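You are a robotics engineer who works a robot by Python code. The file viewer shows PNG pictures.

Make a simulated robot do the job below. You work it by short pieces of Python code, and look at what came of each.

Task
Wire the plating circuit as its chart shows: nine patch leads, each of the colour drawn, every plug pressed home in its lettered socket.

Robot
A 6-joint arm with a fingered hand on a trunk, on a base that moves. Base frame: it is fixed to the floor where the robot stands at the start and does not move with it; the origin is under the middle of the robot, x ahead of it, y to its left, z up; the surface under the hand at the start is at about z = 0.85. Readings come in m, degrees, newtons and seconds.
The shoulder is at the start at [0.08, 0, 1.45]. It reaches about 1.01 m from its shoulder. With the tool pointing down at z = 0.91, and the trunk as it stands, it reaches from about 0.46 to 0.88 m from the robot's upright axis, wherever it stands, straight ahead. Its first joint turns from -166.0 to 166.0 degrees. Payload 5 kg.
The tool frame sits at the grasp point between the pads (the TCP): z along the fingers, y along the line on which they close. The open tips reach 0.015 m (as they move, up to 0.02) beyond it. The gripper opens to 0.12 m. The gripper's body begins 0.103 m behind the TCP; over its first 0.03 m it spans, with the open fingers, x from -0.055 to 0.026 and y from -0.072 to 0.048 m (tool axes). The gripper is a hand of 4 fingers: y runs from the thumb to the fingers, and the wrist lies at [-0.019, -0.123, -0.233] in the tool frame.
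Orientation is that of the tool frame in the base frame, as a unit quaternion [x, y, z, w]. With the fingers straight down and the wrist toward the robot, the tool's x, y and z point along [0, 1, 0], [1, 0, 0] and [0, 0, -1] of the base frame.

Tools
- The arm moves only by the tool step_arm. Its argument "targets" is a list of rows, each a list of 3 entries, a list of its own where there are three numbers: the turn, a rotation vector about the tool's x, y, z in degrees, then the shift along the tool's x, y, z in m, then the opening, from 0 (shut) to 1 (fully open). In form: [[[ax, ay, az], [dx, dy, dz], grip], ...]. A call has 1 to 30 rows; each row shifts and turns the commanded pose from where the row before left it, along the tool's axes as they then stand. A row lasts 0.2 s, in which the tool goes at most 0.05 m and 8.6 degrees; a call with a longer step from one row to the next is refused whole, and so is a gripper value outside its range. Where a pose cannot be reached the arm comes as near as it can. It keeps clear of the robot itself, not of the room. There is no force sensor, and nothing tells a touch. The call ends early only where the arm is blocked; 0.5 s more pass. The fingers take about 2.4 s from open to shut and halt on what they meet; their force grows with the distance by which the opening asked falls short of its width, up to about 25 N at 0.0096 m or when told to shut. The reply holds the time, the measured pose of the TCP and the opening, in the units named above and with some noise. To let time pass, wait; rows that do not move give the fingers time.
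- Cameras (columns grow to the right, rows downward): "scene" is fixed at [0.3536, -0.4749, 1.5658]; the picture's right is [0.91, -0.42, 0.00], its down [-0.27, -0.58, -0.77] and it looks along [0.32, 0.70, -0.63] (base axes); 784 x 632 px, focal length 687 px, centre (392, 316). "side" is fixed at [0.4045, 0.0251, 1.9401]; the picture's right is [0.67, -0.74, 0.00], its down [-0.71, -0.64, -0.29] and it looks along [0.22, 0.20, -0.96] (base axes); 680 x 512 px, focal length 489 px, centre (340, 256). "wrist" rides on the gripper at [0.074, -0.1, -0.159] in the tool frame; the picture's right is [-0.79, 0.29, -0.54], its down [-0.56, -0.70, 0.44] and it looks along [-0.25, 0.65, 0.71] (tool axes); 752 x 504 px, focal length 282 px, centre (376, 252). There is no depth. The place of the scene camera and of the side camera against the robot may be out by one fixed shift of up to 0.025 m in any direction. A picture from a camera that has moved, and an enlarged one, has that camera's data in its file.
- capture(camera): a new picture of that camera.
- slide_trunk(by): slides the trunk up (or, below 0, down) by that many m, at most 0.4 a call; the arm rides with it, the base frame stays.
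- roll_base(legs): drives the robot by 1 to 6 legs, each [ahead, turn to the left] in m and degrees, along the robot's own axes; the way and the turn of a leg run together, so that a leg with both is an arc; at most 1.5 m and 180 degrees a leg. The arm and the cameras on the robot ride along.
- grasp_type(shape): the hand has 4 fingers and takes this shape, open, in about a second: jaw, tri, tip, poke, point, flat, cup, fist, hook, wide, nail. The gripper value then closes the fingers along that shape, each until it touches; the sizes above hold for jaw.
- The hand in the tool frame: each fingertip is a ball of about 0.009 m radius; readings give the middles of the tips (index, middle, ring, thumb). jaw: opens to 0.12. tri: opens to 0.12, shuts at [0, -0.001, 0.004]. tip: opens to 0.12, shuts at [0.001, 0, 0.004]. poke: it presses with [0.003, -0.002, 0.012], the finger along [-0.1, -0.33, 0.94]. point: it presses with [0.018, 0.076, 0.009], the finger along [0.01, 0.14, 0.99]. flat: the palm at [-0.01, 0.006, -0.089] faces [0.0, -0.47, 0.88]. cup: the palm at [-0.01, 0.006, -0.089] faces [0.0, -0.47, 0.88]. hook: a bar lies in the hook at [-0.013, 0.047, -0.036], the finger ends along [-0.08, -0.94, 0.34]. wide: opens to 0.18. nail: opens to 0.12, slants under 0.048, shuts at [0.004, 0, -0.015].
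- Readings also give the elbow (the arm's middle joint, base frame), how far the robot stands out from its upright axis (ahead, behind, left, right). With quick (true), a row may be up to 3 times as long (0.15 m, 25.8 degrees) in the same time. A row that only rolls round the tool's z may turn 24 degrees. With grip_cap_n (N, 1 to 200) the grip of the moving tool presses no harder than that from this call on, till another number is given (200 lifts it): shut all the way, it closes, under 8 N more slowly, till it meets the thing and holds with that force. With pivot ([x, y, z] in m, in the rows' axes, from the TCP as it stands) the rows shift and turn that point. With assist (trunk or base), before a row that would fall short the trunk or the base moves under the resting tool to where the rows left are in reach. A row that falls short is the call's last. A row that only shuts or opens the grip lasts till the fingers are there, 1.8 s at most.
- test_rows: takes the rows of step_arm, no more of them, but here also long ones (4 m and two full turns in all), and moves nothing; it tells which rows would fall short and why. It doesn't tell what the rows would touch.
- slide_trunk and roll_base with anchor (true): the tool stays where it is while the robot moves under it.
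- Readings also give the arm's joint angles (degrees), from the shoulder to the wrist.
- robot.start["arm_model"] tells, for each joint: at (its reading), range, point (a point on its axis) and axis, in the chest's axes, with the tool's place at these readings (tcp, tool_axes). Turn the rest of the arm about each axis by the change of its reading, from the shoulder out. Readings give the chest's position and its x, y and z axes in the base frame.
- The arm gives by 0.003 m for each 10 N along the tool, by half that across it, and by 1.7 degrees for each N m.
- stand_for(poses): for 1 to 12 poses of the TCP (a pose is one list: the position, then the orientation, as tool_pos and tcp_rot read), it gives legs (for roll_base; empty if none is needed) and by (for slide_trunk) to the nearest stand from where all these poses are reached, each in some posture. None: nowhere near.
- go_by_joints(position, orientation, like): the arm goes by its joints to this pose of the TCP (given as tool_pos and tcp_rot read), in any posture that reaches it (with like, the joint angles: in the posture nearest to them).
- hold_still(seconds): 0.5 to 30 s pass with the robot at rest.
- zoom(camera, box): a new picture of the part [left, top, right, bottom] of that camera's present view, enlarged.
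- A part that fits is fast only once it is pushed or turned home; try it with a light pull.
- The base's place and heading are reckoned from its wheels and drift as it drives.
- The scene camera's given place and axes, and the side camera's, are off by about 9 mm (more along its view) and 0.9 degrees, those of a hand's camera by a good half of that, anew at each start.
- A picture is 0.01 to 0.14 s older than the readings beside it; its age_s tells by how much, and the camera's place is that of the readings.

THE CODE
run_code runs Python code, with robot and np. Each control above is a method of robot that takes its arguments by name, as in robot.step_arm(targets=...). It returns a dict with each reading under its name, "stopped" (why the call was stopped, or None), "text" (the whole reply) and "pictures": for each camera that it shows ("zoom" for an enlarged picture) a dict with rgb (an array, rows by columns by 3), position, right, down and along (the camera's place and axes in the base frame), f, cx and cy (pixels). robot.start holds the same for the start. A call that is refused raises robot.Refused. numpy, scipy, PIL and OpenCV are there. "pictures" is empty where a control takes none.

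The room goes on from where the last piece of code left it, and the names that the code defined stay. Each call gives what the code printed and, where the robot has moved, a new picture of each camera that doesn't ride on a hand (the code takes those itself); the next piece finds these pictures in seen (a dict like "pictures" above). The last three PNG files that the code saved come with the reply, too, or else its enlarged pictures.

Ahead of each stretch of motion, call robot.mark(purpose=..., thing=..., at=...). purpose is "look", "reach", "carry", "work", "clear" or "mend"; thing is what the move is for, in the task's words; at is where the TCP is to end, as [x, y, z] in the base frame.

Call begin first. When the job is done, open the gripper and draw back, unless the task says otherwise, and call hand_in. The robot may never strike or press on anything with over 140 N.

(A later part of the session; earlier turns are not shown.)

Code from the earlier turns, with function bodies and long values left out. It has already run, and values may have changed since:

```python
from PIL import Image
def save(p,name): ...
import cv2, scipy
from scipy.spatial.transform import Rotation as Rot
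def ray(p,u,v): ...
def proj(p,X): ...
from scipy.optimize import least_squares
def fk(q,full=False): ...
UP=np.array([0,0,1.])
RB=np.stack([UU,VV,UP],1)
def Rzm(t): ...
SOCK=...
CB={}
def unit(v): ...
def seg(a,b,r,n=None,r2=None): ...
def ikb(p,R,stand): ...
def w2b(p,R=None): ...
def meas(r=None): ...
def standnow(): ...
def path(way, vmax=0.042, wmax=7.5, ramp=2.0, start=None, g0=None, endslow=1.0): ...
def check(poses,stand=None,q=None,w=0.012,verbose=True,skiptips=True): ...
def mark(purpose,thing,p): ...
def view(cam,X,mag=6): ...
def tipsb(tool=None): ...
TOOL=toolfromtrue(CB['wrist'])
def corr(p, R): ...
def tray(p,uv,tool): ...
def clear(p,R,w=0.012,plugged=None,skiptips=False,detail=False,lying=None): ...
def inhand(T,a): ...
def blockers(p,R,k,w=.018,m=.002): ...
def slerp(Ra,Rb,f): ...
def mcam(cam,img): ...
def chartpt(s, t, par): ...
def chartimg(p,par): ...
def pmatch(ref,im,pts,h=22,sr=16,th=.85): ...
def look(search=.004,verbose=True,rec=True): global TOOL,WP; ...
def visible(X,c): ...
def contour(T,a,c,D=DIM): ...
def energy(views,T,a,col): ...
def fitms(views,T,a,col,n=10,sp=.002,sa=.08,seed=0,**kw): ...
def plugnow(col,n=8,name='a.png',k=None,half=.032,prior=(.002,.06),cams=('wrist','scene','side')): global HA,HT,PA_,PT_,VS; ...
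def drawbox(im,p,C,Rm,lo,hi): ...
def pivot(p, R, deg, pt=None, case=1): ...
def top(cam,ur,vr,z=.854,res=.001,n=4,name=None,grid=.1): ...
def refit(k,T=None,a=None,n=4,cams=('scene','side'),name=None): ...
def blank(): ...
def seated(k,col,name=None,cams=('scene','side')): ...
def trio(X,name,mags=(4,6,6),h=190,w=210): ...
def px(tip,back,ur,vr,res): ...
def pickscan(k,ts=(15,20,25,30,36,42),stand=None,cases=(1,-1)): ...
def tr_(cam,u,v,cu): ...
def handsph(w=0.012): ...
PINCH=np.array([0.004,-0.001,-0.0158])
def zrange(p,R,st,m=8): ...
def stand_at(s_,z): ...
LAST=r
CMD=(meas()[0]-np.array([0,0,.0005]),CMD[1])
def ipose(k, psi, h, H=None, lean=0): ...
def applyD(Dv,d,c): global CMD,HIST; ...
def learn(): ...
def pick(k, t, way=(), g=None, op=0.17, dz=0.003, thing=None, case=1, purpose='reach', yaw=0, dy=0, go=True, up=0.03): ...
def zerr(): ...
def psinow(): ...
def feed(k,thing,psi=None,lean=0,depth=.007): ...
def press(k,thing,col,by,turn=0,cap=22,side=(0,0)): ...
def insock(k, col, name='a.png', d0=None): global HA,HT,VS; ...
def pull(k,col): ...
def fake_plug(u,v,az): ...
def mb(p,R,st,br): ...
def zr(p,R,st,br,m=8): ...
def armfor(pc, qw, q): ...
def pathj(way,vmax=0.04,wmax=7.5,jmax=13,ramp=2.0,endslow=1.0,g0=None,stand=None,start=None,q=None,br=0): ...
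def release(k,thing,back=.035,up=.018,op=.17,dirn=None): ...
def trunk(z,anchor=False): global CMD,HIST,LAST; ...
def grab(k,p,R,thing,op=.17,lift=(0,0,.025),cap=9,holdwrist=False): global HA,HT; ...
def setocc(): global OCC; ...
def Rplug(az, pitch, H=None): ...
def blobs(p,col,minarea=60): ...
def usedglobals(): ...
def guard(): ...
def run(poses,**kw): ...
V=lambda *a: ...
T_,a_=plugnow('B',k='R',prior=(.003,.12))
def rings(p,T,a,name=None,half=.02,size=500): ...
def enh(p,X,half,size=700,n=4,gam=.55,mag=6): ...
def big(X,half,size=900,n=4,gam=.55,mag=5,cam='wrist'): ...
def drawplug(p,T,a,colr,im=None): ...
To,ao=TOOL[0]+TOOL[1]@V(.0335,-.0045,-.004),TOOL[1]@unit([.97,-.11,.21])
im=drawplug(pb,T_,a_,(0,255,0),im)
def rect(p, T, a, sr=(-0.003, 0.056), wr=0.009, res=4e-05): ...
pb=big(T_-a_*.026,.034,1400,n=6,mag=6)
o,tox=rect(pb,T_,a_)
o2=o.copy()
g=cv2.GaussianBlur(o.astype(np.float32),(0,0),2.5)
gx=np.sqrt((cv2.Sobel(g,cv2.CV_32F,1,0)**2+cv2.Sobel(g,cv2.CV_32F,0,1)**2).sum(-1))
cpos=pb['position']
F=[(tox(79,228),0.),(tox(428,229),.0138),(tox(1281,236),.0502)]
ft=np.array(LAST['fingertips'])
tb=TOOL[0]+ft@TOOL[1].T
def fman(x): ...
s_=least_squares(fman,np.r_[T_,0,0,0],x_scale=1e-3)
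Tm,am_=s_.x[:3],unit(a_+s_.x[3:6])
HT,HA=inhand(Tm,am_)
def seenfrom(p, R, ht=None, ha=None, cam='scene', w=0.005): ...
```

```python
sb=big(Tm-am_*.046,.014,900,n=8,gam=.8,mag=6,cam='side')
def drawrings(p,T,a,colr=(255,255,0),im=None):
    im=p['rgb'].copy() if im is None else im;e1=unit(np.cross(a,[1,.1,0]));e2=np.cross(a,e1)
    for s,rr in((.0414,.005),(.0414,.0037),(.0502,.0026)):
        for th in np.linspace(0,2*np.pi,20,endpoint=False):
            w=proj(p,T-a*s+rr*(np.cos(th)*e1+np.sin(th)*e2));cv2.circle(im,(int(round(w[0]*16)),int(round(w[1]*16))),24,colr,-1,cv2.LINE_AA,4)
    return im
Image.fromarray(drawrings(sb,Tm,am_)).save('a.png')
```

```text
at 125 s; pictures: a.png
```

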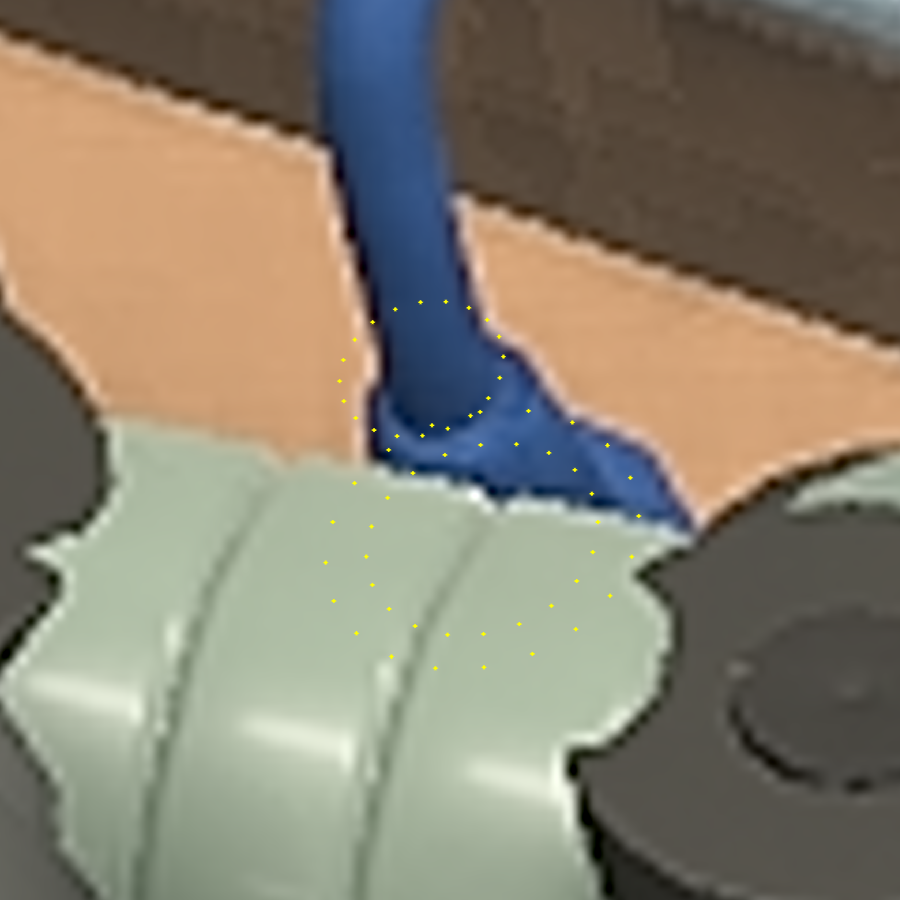

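```python
def showrect(T=None,a=None,name='a.png',others=('side','scene')):
    # rectified wrist picture of the held plug, with the top of the plug from the fixed cameras beneath
    global RB,RTOX,RO
    if T is None: T,a=TOOL[0]+TOOL[1]@HT,TOOL[1]@HA
    RB=big(T-a*.026,.034,1400,n=4,mag=6);o,RTOX=rect(RB,T,a);o=o.copy()
    for x in range(0,o.shape[1],100): cv2.line(o,(x,0),(x,12),(255,255,0),1);cv2.putText(o,str(x),(x+2,24),0,.4,(255,255,0),1)
    for y in range(0,o.shape[0],50): cv2.line(o,(0,y),(12,y),(255,255,0),1);cv2.putText(o,str(y),(14,y+4),0,.4,(255,255,0),1)
    sg=a@unit(T-a*.0138-RB['position'])
    for x,y in((75,225),(420,225),(1330,225)): cv2.drawMarker(o,(x,y),(0,255,0),0,8,1)
    RO={};ims=[]
    for c in others:
        RO[c]=big(T-a*.04,.022,490,n=4,gam=.8,mag=6,cam=c);ims.append(drawrings(RO[c],T,a))
    row=np.zeros((490,o.shape[1],3),np.uint8)
    for i,im in enumerate(ims): row[:,i*490:(i+1)*490]=im
    Image.fromarray(np.vstack([o,row])).save(name);print('expected semi px %.0f'%(-sg*147),'end px',{c:np.round(proj(RO[c],T-a*.0502)+[490*i,450]) for i,c in enumerate(others)})
def manfit(tip,face,semi,end,ends={},k=None,ssd=.025):
    global HT,HA
    cpos=RB['position'];F=[(RTOX(*p),s) for p,s in((tip,0.),(face,.0138),(end,.0502)) if p is not None];T0,a0=TOOL[0]+TOOL[1]@HT,TOOL[1]@HA;tb=tipsb()
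    def fm(x):
        T=x[:3];a=unit(a0+x[3:6]);r=[]
        for X,s in F:
            d=unit(X-cpos);w=T-a*s-cpos;r+=list((w-d*(w@d))/.0002)
        if semi is not None: r.append((a@unit(T-a*.0138-cpos)+semi/147)/ssd)
        r.append(x[3:6]@a0/.3);r+=list(x[3:6]/.5)
        for c,uv in ends.items():
            i=list(RO).index(c);o_,d=ray(RO[c],uv[0]-490*i,uv[1]-450);w=T-a*.0502-o_;r+=list((w-d*(w@d))/.0005)
        ds=[np.linalg.norm(np.cross(tb[i]-T,a)) for i in(0,3)];r.append((ds[1]-ds[0]-.0005)/.002)
        return r
    s=least_squares(fm,np.r_[T0,0,0,0],x_scale=1e-3);T,a=s.x[:3],unit(a0+s.x[3:6]);HT,HA=inhand(T,a);sd=np.sqrt(np.diag(np.linalg.pinv(s.jac.T@s.jac)))
    print('res max %.1f'%np.abs(s.fun).max(),'in hand',HT,HA,'t=%.1f'%np.degrees(np.arctan2(HA[2],HA[0])),'tips',np.round([np.linalg.norm(np.cross(tb[i]-T,a))*1e3 for i in(0,3)],1),'sd',np.round(sd[:3]*1e3,1),('rel',np.round((T-SOCK[k])*1e3,2),'lean',np.round(np.degrees(a[:2]),1)) if k else '')
    return T,a
RB,RTOX,RO=pb,tox,{'side':sb}
Tm,am_=manfit((79,228),(428,229),30,(1281,236),{'side':(445,390+450)},k='R')
st=standnow()
for psi in(118,122,126):
  for lean,h in((3,.002),(3,-.003),(5,-.003),(5,-.006),(7,-.004)):
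    p,R=ipose('R',psi,h,lean=lean);print(psi,lean,h,clear(p,R,.004,detail=True)[:3],round(mb(p,R,st,0)))
```

```text
res max 0.4 in hand [ 0.0359 -0.005  -0.0057] [ 0.9899 -0.0737  0.1208] t=7.0 tips [13.8 13.7] sd [0.5 1.  0.3] ('rel', array([-2.24, -7.21, 12.37]), 'lean', array([ -7.4, -18.1]))
118 3 0.002 [(0.0029, 'cu', 'index'), (0.0038, 'table', 'cam'), (0.0156, 'board', 'cam')] 9
118 3 -0.003 [(-0.0012, 'table', 'cam'), (0.0027, 'cu', 'index'), (0.0146, 'board', 'cam')] 8
118 5 -0.003 [(0.0015, 'cu', 'index'), (0.0047, 'table', 'cam'), (0.0162, 'board', 'cam')] 10
118 5 -0.006 [(0.0015, 'cu', 'index'), (0.0017, 'table', 'cam'), (0.0155, 'board', 'cam')] 10
118 7 -0.004 [(0.0003, 'cu', 'index'), (0.0097, 'table', 'cam'), (0.0182, 'board', 'cam')] 12
122 3 0.002 [(0.0038, 'table', 'cam'), (0.0043, 'board', 'cam'), (0.0049, 'cu', 'index')] 7
122 3 -0.003 [(-0.0012, 'table', 'cam'), (0.0028, 'board', 'cam'), (0.0046, 'cu', 'index')] 6
122 5 -0.003 [(0.0034, 'cu', 'index'), (0.0047, 'table', 'cam'), (0.0051, 'board', 'cam')] 8
122 5 -0.006 [(0.0017, 'table', 'cam'), (0.0034, 'cu', 'index'), (0.004, 'board', 'cam')] 7
122 7 -0.004 [(0.0022, 'cu', 'index'), (0.0077, 'board', 'cam'), (0.0097, 'table', 'cam')] 10
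126 3 0.002 [(-0.0066, 'board', 'cam'), (0.0038, 'table', 'cam'), (0.0041, 'mod', 'cam')] 4
126 3 -0.003 [(-0.0089, 'board', 'cam'), (-0.0012, 'table', 'cam'), (0.0041, 'mod', 'cam')] 4
126 5 -0.003 [(-0.0056, 'board', 'cam'), (0.0045, 'mod', 'cam'), (0.0047, 'table', 'cam')] 6
126 5 -0.006 [(-0.0073, 'board', 'cam'), (0.0017, 'table', 'cam'), (0.0045, 'mod', 'cam')] 5
126 7 -0.004 [(-0.0017, 'board', 'cam'), (0.0041, 'cu', 'index'), (0.0048, 'mod', 'cam')] 8
at 125 s; pictures: none, as the robot has not moved
```

```python
def tippath(k,specs,vmax=.006,wmax=4):
    # specs: (psi,h,lean) of the held plug over socket k; the pin tip goes straight between them
    way=[]
    cp,cR=w2b(*CMD);tip0=cp+cR@HT
    for psi,h,lean in specs:
        p,R=corr(*ipose(k,psi,h,lean=lean));tip1=p+R@HT
        for f_ in(.34,.67,1): Rf=slerp(cR,R,f_);way.append((tip0+(tip1-tip0)*f_-Rf@HT,Rf,0))
        cR=R;tip0=tip1
    return path(way,vmax=vmax,wmax=wmax)
ps=tippath('R',[(121,.0035,6)]);mm,dq,cl,qe=check(ps,w=.004);assert mm>3 and cl[0]>.001
mark('carry','blue lead to socket R',ps[-1][0]);run(ps);learn();look();showrect()
```

```text
rows 6 margin 10 maxdq 3 elbow z 0.98 clear (0.004, 'cu', 'index', 5) q_end [  45.   25.    0.   73.   83.  -96. -162.]
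t 126.8 at [-0.0442 -0.127   0.9257] err mm [ 1.7 -0.6 -0.8] deg [ 0.    0.04 -0.45] grip 0.0026 chest z 1.3355
sockets - chart 47 / 47 res 0.18 cam shift [-0.38  1.1   1.09] [-0.15  0.06  0.01] sd [0.38 0.25 0.28]
expected semi px 31 end px {'side': array([248., 637.]), 'scene': array([741., 596.])}
at 127 s; pictures: scene, side, a.png
```

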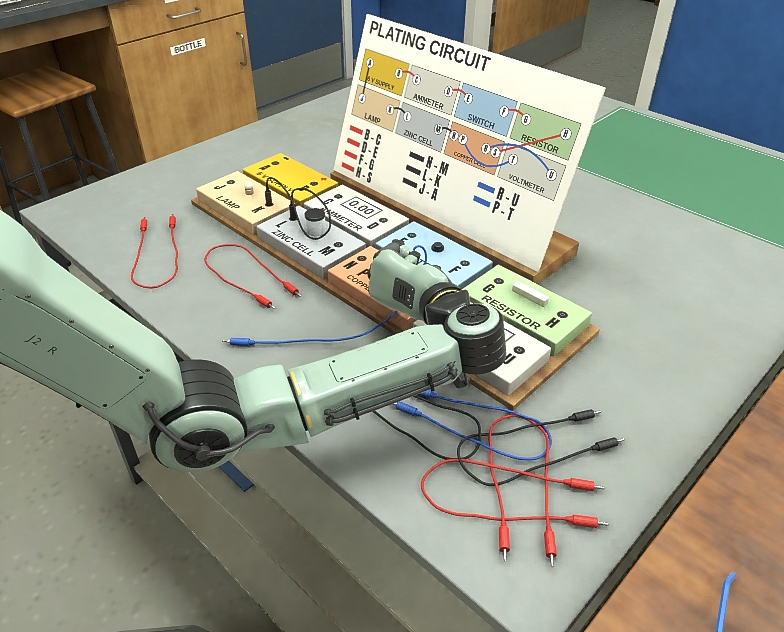

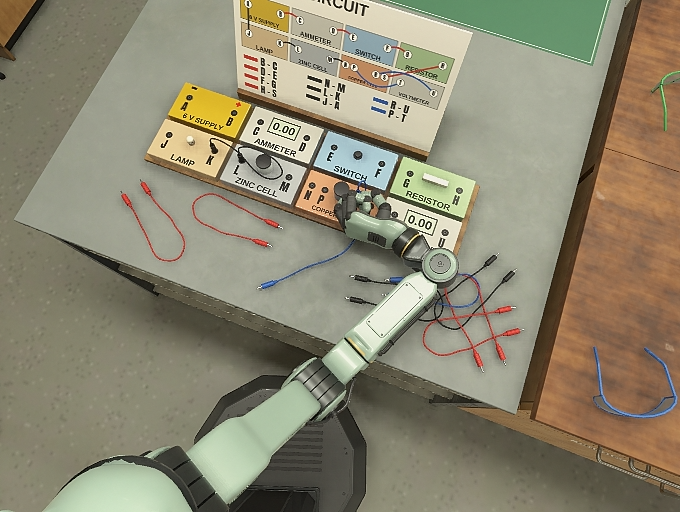

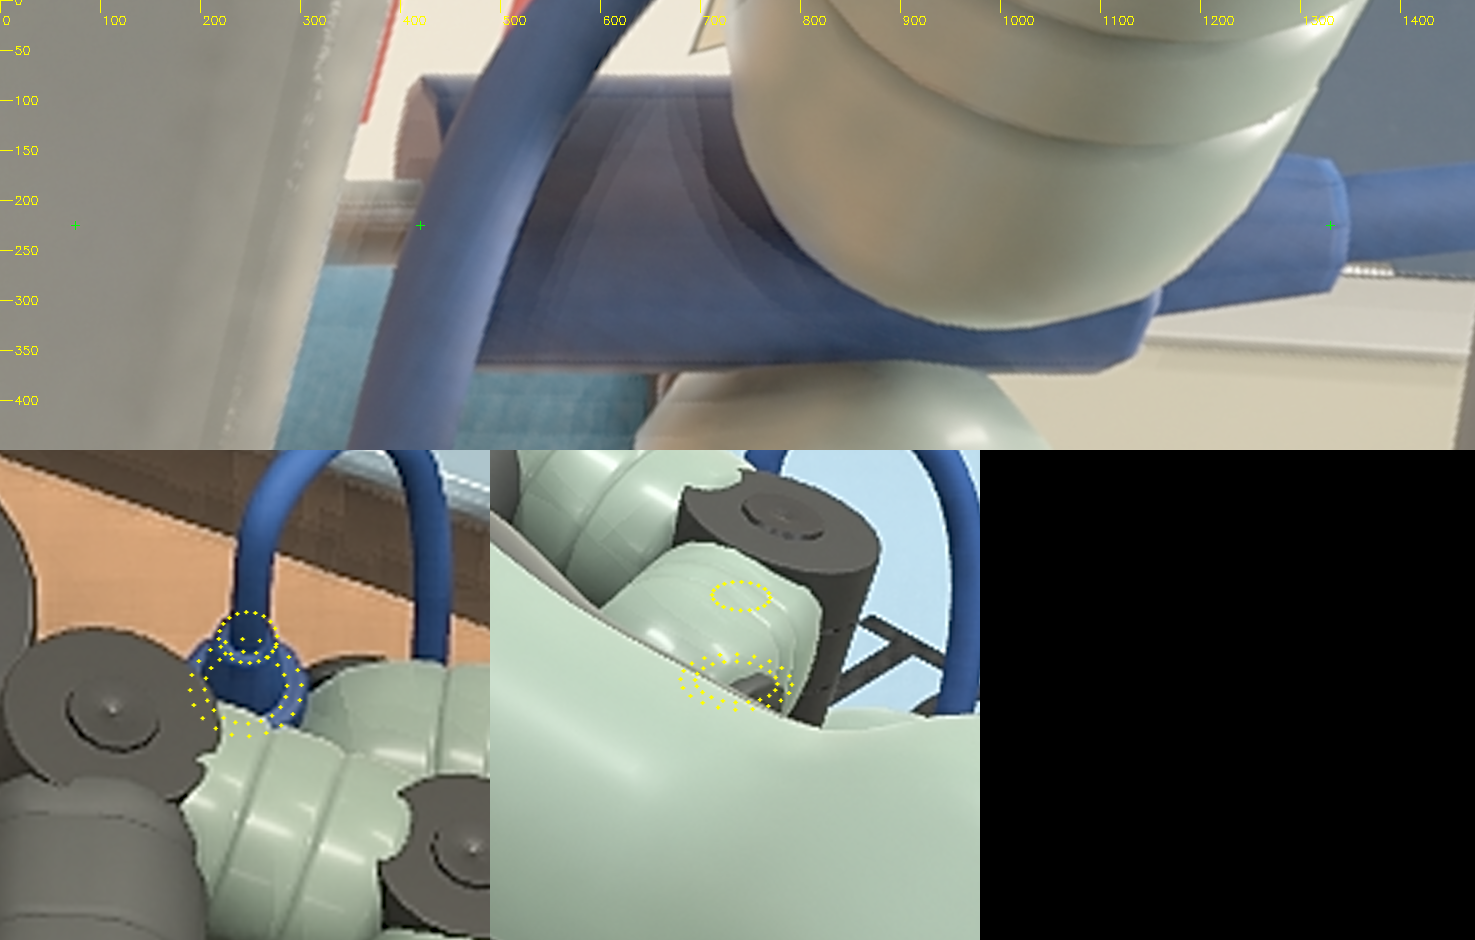

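```python
T_,a_=TOOL[0]+TOOL[1]@HT,TOOL[1]@HA;print('rel',np.round((T_-SOCK['R'])*1e3,2),np.round(np.degrees(a_[:2]),1))
print(clear(*TOOL,.004,detail=True))
Image.fromarray(np.hstack([big(SOCK['R']+UP*.03,.06,700,gam=.8,mag=6,cam='side')['rgb'],big(SOCK['R']+UP*.02,.06,700,gam=.7,mag=3)['rgb']])).save('a.png')
```

```text
rel [ 0.13 -0.14  3.21] [-5.3 -2.9]
[(0.003, 'cu', 'index'), (0.0128, 'board', 'cam'), (0.0136, 'table', 'cam'), (0.0205, 'mod', 'cam')]
at 127 s; pictures: a.png
```

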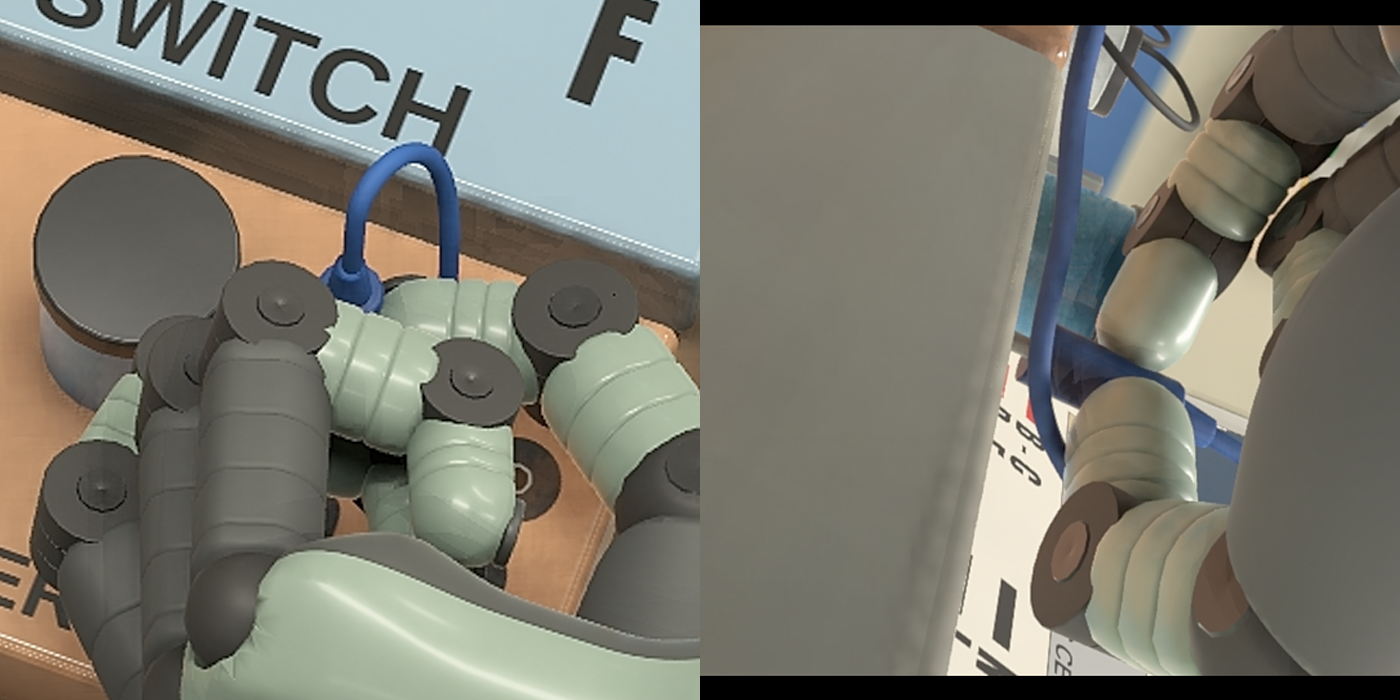

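```python
def posein(k,psi,d,lean,H=None):
    # held plug's axis through the mouth of socket k, pin d deep
    ht,ha=H or (HT,HA);p,R=ipose(k,psi,0,H,lean);return p+R@ha*d,R
def enter(k,thing,psi,lean,d=.004,cap=9):
    z0=zerr();w=[corr(*posein(k,psi,x,lean))+(0,) for x in(-.0015,d)]
    ps=path(w,vmax=.003,wmax=3);mm,_,cl,_=check(ps,w=.004);assert mm>1 and cl[0]>0
    mark('work',thing,ps[-1][0]);r=run(ps,grip_cap_n=cap);print('give mm %.1f'%((zerr()-z0)*1e3),r['fingertips'][0],r['fingertips'][3])
print(LAST['fingertips'][0],LAST['fingertips'][3])
enter('R','blue plug into socket R',121,6);look();showrect()
T_,a_=TOOL[0]+TOOL[1]@HT,TOOL[1]@HA;print('rel',np.round((T_-SOCK['R'])*1e3,2),np.round(np.degrees(a_[:2]),1))
```

```text
[0.0063, 0.0103, -0.0141] [0.0027, -0.0139, -0.0173]
rows 5 margin 9 maxdq 1 elbow z 0.98 clear (0.0034, 'cu', 'index', 1) q_end [  45.   25.    0.   72.   83.  -96. -163.]
t 127.9 at [-0.0455 -0.1255  0.92  ] err mm [0.4 1.2 1.2] deg [-0.14 -0.17 -0.03] grip 0.0026 chest z 1.3355
give mm 1.5 [0.0063, 0.0103, -0.0141] [0.0027, -0.0139, -0.0173]
sockets - chart 27 / 27 res 0.14 cam shift [-0.52  0.54  1.56] [-0.02  0.01 -0.04] sd [0.7  0.41 0.48]
expected semi px 31 end px {'side': array([247., 638.]), 'scene': array([740., 596.])}
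rel [-0.69 -0.84 -2.66] [-4.9 -3.2]
at 128 s; pictures: scene, side, a.png
```

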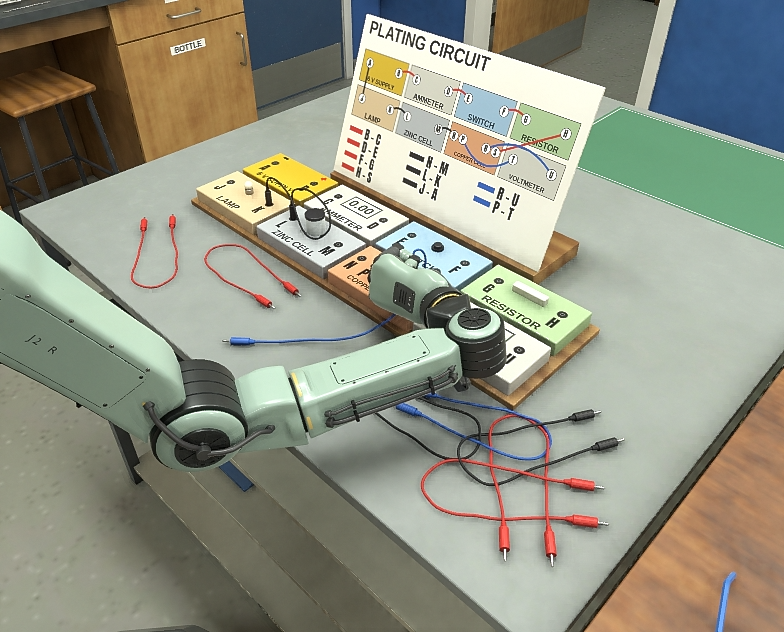

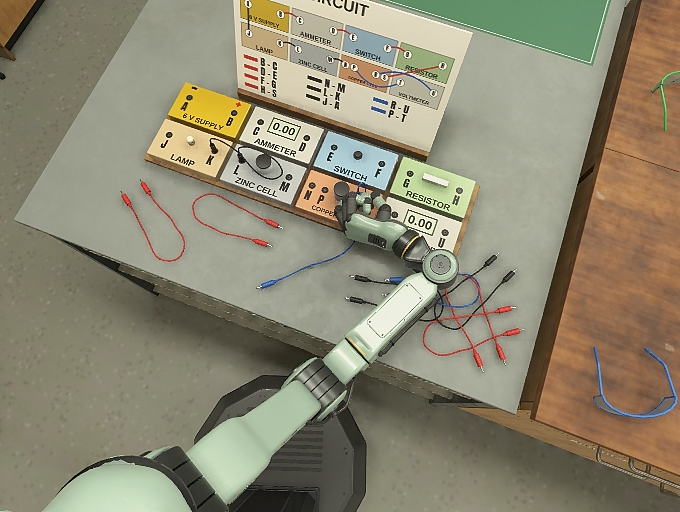

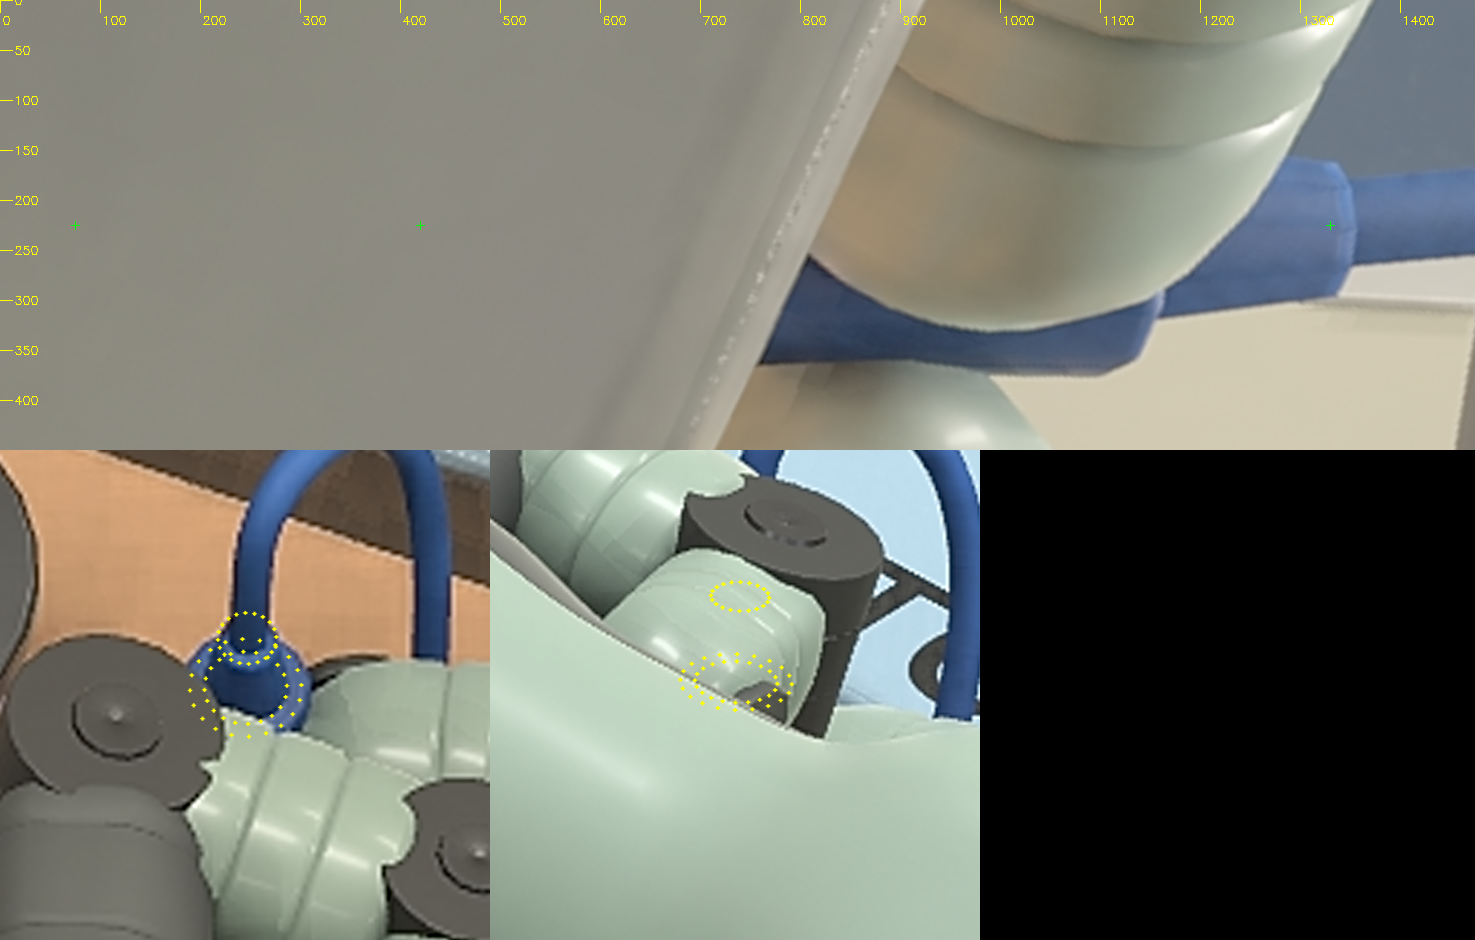

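```python
def turned(deg,H=None):
    # in-hand pose after the plug has pivoted about the pinch line so that t grows by deg
    ht,ha=H or (HT,HA);ax=ht-ha*((ht-PINCH)@ha);Q=Rot.from_rotvec(np.radians(-deg)*V(0,1,0)).as_matrix();return ax+Q@(ht-ax),Q@ha
def upright(k,thing,psi,turn,lean0,d0,d=.007,cap=5,lean=0):
    global HT,HA
    z0=zerr();w=[corr(*posein(k,psi,d0+(d-d0)*fd,lean0+(lean-lean0)*fl,turned(turn*ft)))+(0,) for fd,fl,ft in((.35,.3,.2),(.7,.8,.6),(1,1,1))]
    ps=path(w,vmax=.003,wmax=2.5);mm,_,cl,_=check(ps,w=.004);assert mm>1 and cl[0]>0
    mark('work',thing,ps[-1][0]);r=run(ps,grip_cap_n=cap);print('give mm %.1f'%((zerr()-z0)*1e3),r['fingertips'][0],r['fingertips'][3]);HT,HA=turned(turn)
print(turned(13))
upright('R','blue plug into socket R',121,13,6,.003);look();showrect()
T_,a_=TOOL[0]+TOOL[1]@HT,TOOL[1]@HA;print('rel',np.round((T_-SOCK['R'])*1e3,2),np.round(np.degrees(a_[:2]),1))
```

```text
(array([ 0.0342, -0.005 ,  0.0016]), array([ 0.9374, -0.0737,  0.3404]))
rows 6 margin 9 maxdq 2 elbow z 0.98 clear (0.0039, 'cu', 'index', 0) q_end [  44.   26.    0.   73.   78.  -98. -157.]
t 129.6 at [-0.048  -0.1288  0.9148] err mm [ 0.1 -1.3  1.4] deg [ 0.05 -0.09 -0.27] grip 0.0025 chest z 1.3355
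give mm 0.2 [0.0047, 0.0105, -0.0134] [0.0028, -0.0147, -0.0166]
sockets - chart 50 / 50 res 0.17 cam shift [0.   1.27 1.13] [ 0.04  0.03 -0.  ] sd [0.35 0.31 0.28]
expected semi px 2 end px {'side': array([250., 649.]), 'scene': array([738., 603.])}
rel [ 0.15  0.54 -7.18] [-0.1  0.3]
at 130 s; pictures: scene, side, a.png
```

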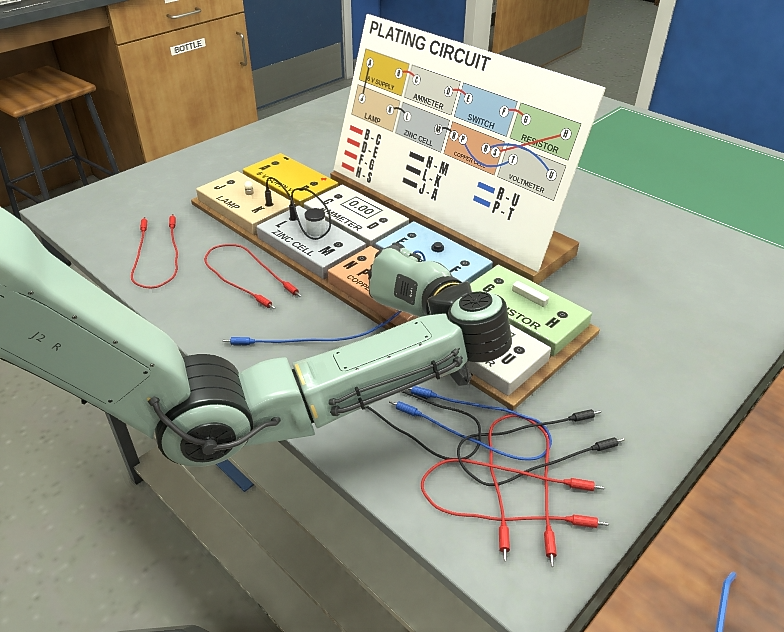

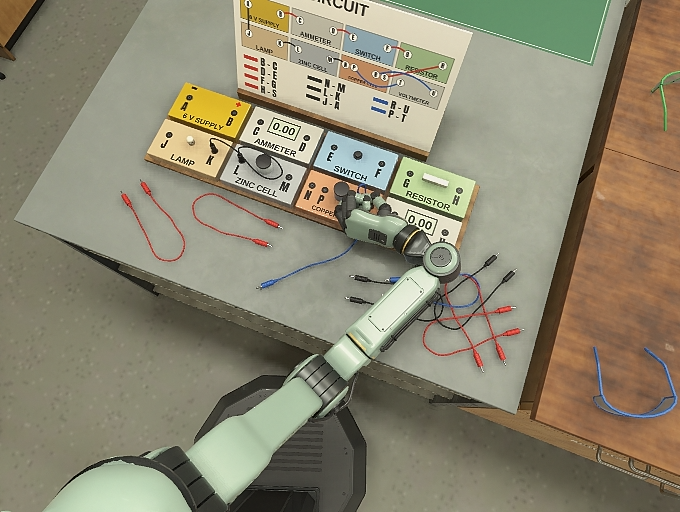

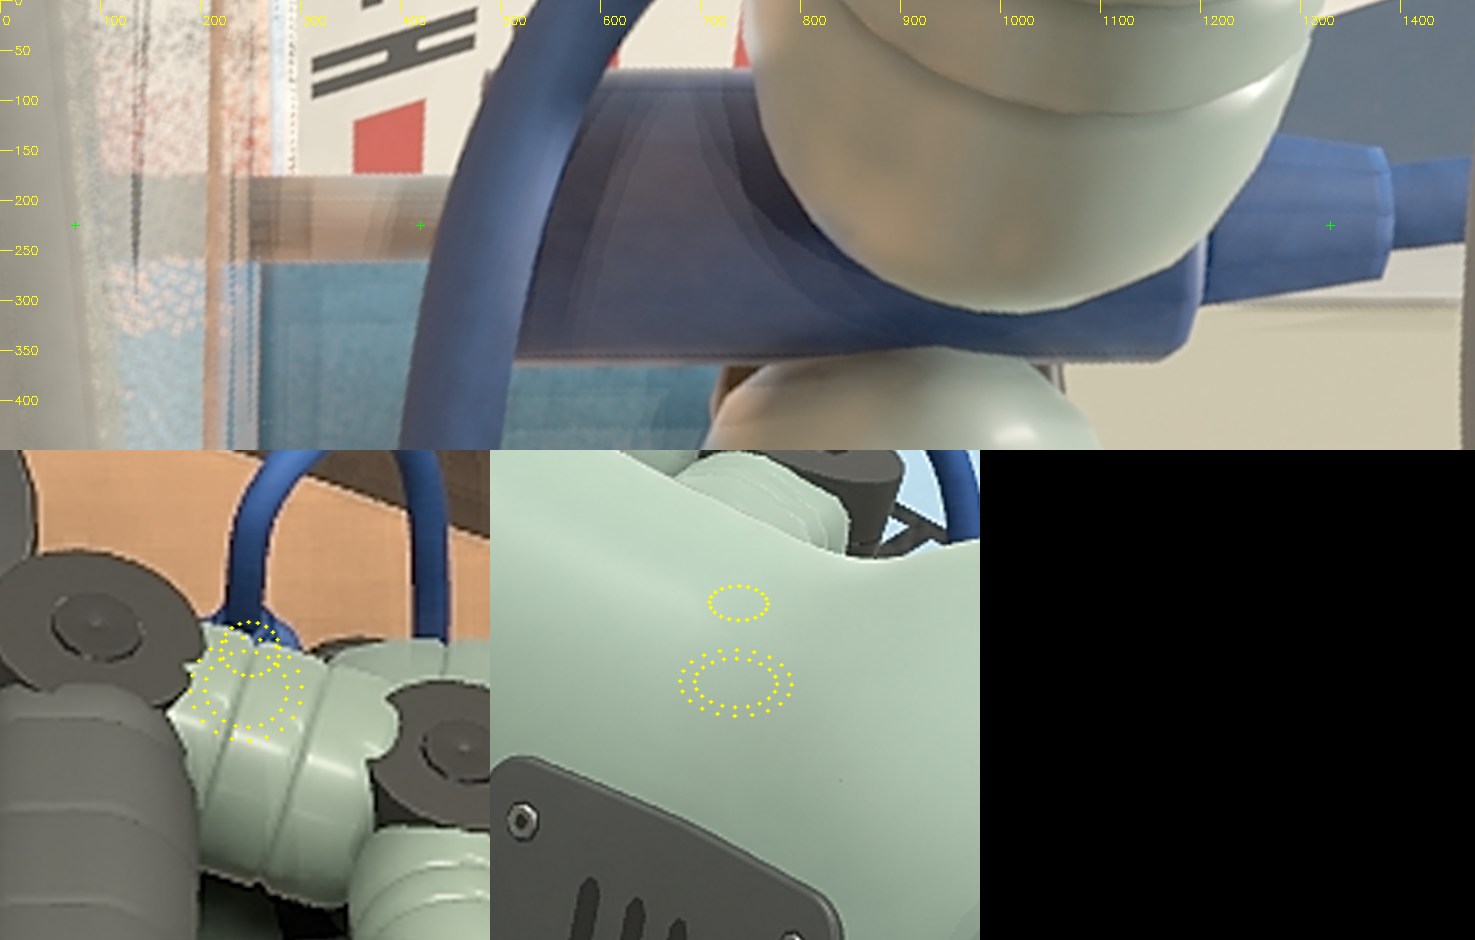

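```python
HT=HT-HA*.0023
def push(k,thing,by,turn=0,cap=22,sy=-.002,sz=0,v=.004):
    # press down by `by`, shifting sy along the pinch line and sz along the fingers' heading
    pc,Rc=w2b(*CMD);ax=HT-HA*((HT-PINCH)@HA);y=unit(np.r_[Rc[:2,1],0]);z=np.cross(-UP,y);sh=y*sy+z*sz
    p1,R1=pivot(pc+sh*.6-UP*by*.3,Rc,turn*.3,ax);p2,R2=pivot(pc+sh-UP*by,Rc,turn,ax)
    ps=path([(p1,R1,0),(p2,R2,0)],vmax=v,wmax=3);mm,_,cl,_=check(ps,w=.004);assert mm>1
    print('cam',[c for c in clear(p2+UP*.002,R2,.004,detail=True) if c[2]=='cam'])
    z0=zerr();mark('work',thing,p2);r=run(ps,grip_cap_n=cap);print('give mm %.1f'%((zerr()-z0)*1e3),r['fingertips'][0],r['fingertips'][3])
push('R','press the blue plug home in socket R',.014,turn=2,sz=-.001,sy=-.0015)
look();showrect(SOCK['R']-UP*.0138,-UP)
```

```text
rows 6 margin 15 maxdq 1 elbow z 0.99 clear (0.0006, 'mod', 'thumb', 5) q_end [  44.   26.    0.   71.   76.  -98. -157.]
cam [(0.0157, 'table', 'cam'), (0.0165, 'board', 'cam')]
t 131.1 at [-0.048  -0.1285  0.9046] err mm [0.2 0.9 5.6] deg [-0.17 -0.33 -0.1 ] grip 0.0 chest z 1.3356
give mm 4.2 [0.0051, 0.0092, -0.0132] [0.0016, -0.0127, -0.0167]
sockets - chart 46 / 46 res 0.15 cam shift [-0.63  1.51  1.02] [-0.05 -0.02 -0.01] sd [0.4  0.36 0.32]
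expected semi px 1 end px {'side': array([249., 649.]), 'scene': array([738., 603.])}
at 131 s; pictures: scene, side, a.png
```

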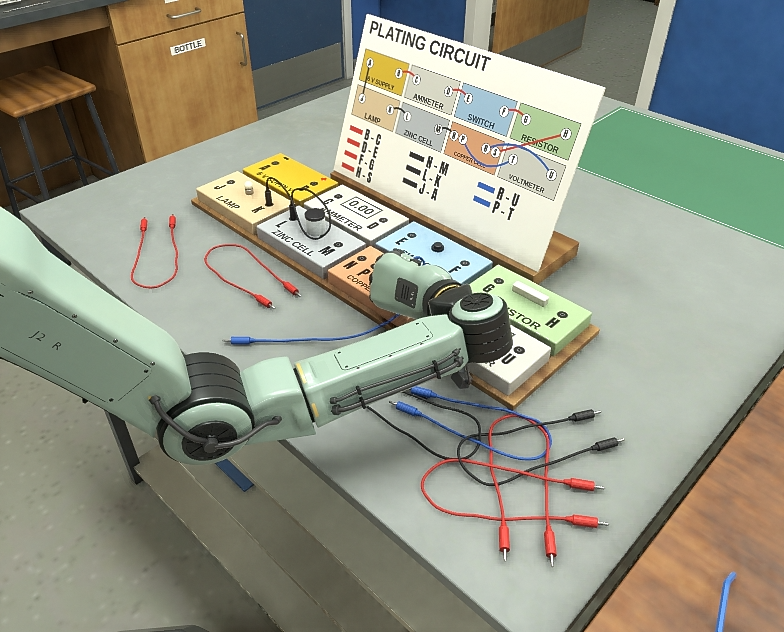

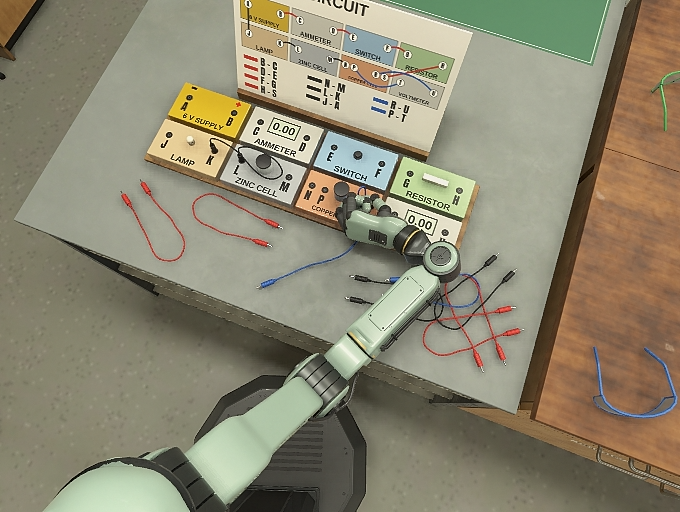

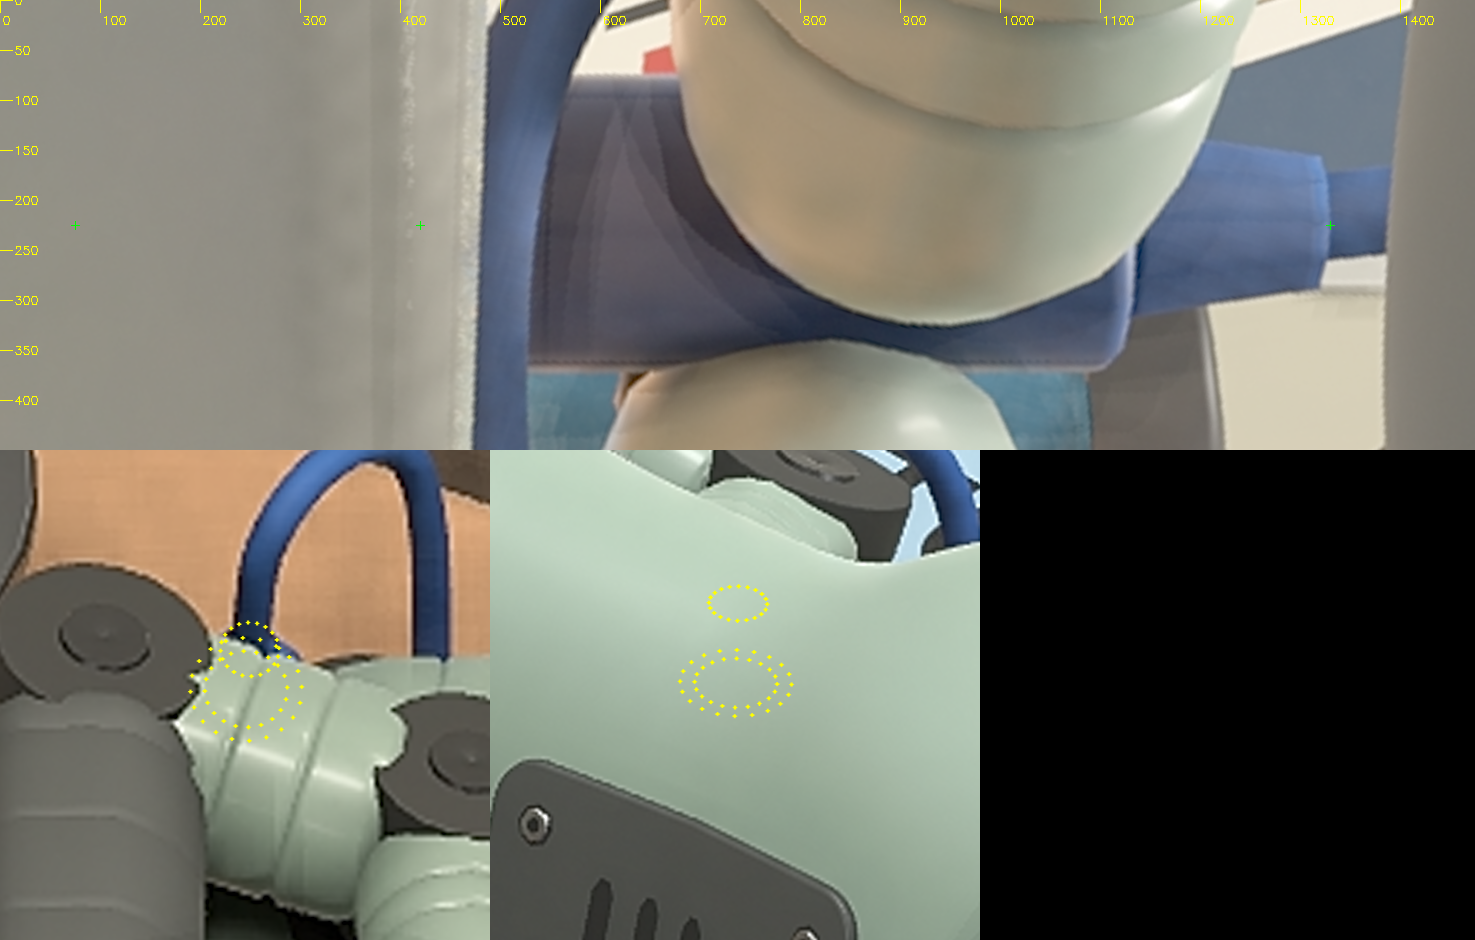

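```python
def tug(k,show=True):
    pc,Rc=w2b(*CMD);z=w2b(*meas())[0][2];p2=pc+UP*(zerr()+.0008)
    mark('work','light pull on the plug in socket '+k,p2);r=run(path([(p2,Rc,0)],vmax=.004));print('hand rose mm %.1f'%((w2b(*meas())[0][2]-z)*1e3),r['fingertips'][0],r['fingertips'][3])
    look()
    if show: showrect(SOCK[k]-UP*.0138,-UP)
tug('R')
```

```text
t 132.4 at [-0.0483 -0.1294  0.9063] err mm [-0.  -0.1  0.9] deg [-0.12 -0.17 -0.2 ] grip 0.0 chest z 1.3349
hand rose mm 1.7 [0.0051, 0.0092, -0.0132] [0.0024, -0.0139, -0.0162]
sockets - chart 46 / 46 res 0.15 cam shift [0.21 1.12 1.69] [ 0.   -0.04  0.05] sd [0.4  0.36 0.32]
expected semi px -0 end px {'side': array([249., 649.]), 'scene': array([738., 603.])}
at 132 s; pictures: scene, side, a.png
```

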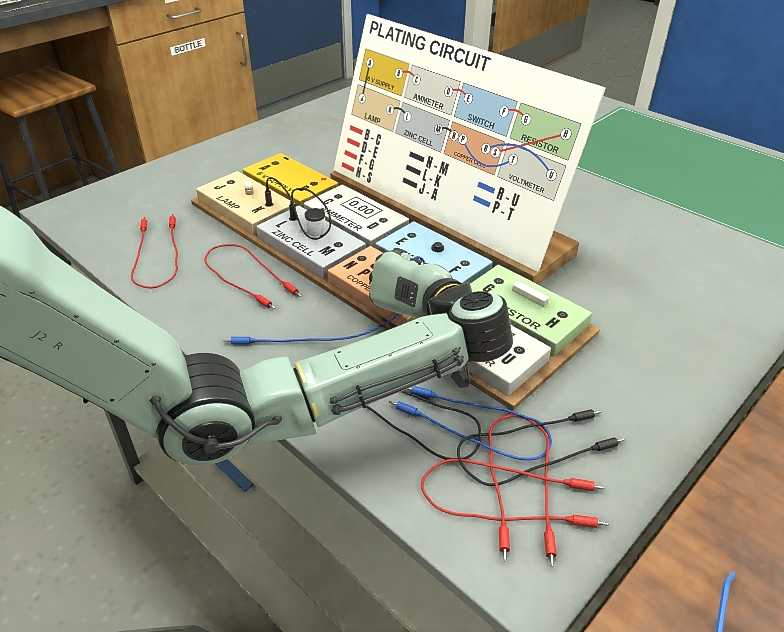

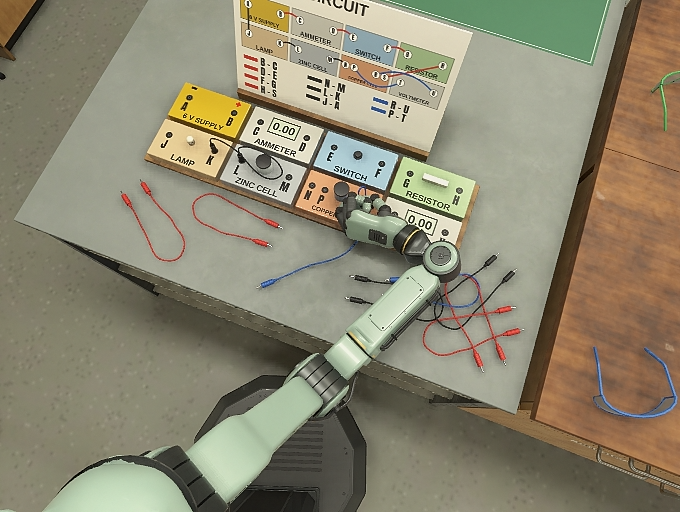

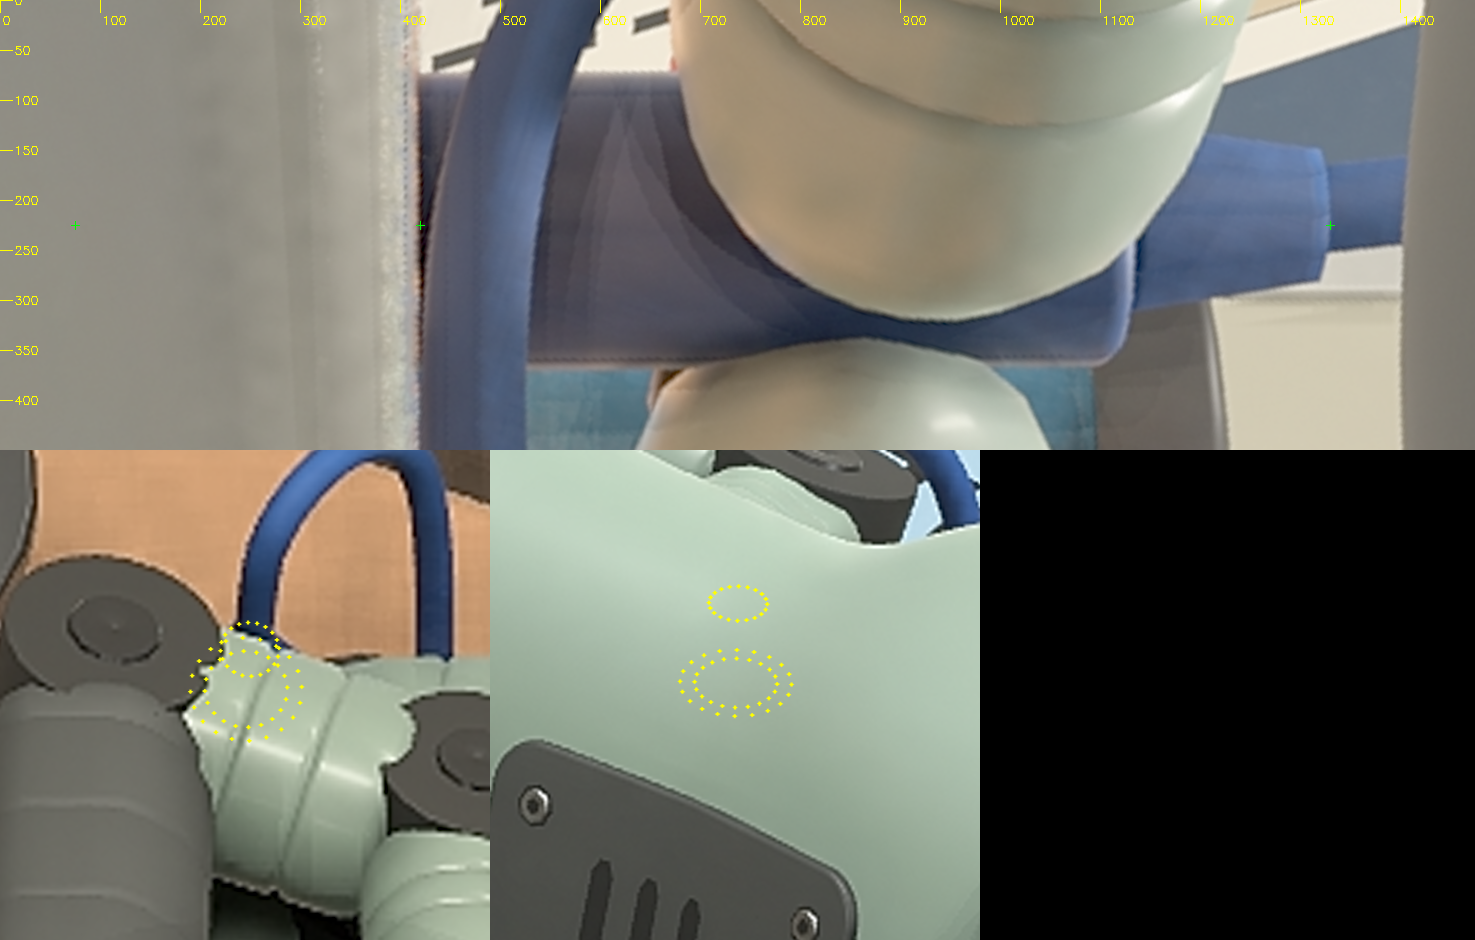

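```python
p=robot.zoom(camera='scene',box=[400,370,630,555])['pictures']['zoom'];save(p,'a.png')
p=robot.zoom(camera='scene',box=[440,395,570,500])['pictures']['zoom'];save(p,'b.png')
o=top('scene',(-.38,.0),(-.62,-.1),res=.0005,name='c.png')
```

```text
at 132 s; pictures: a.png, b.png, c.png
```

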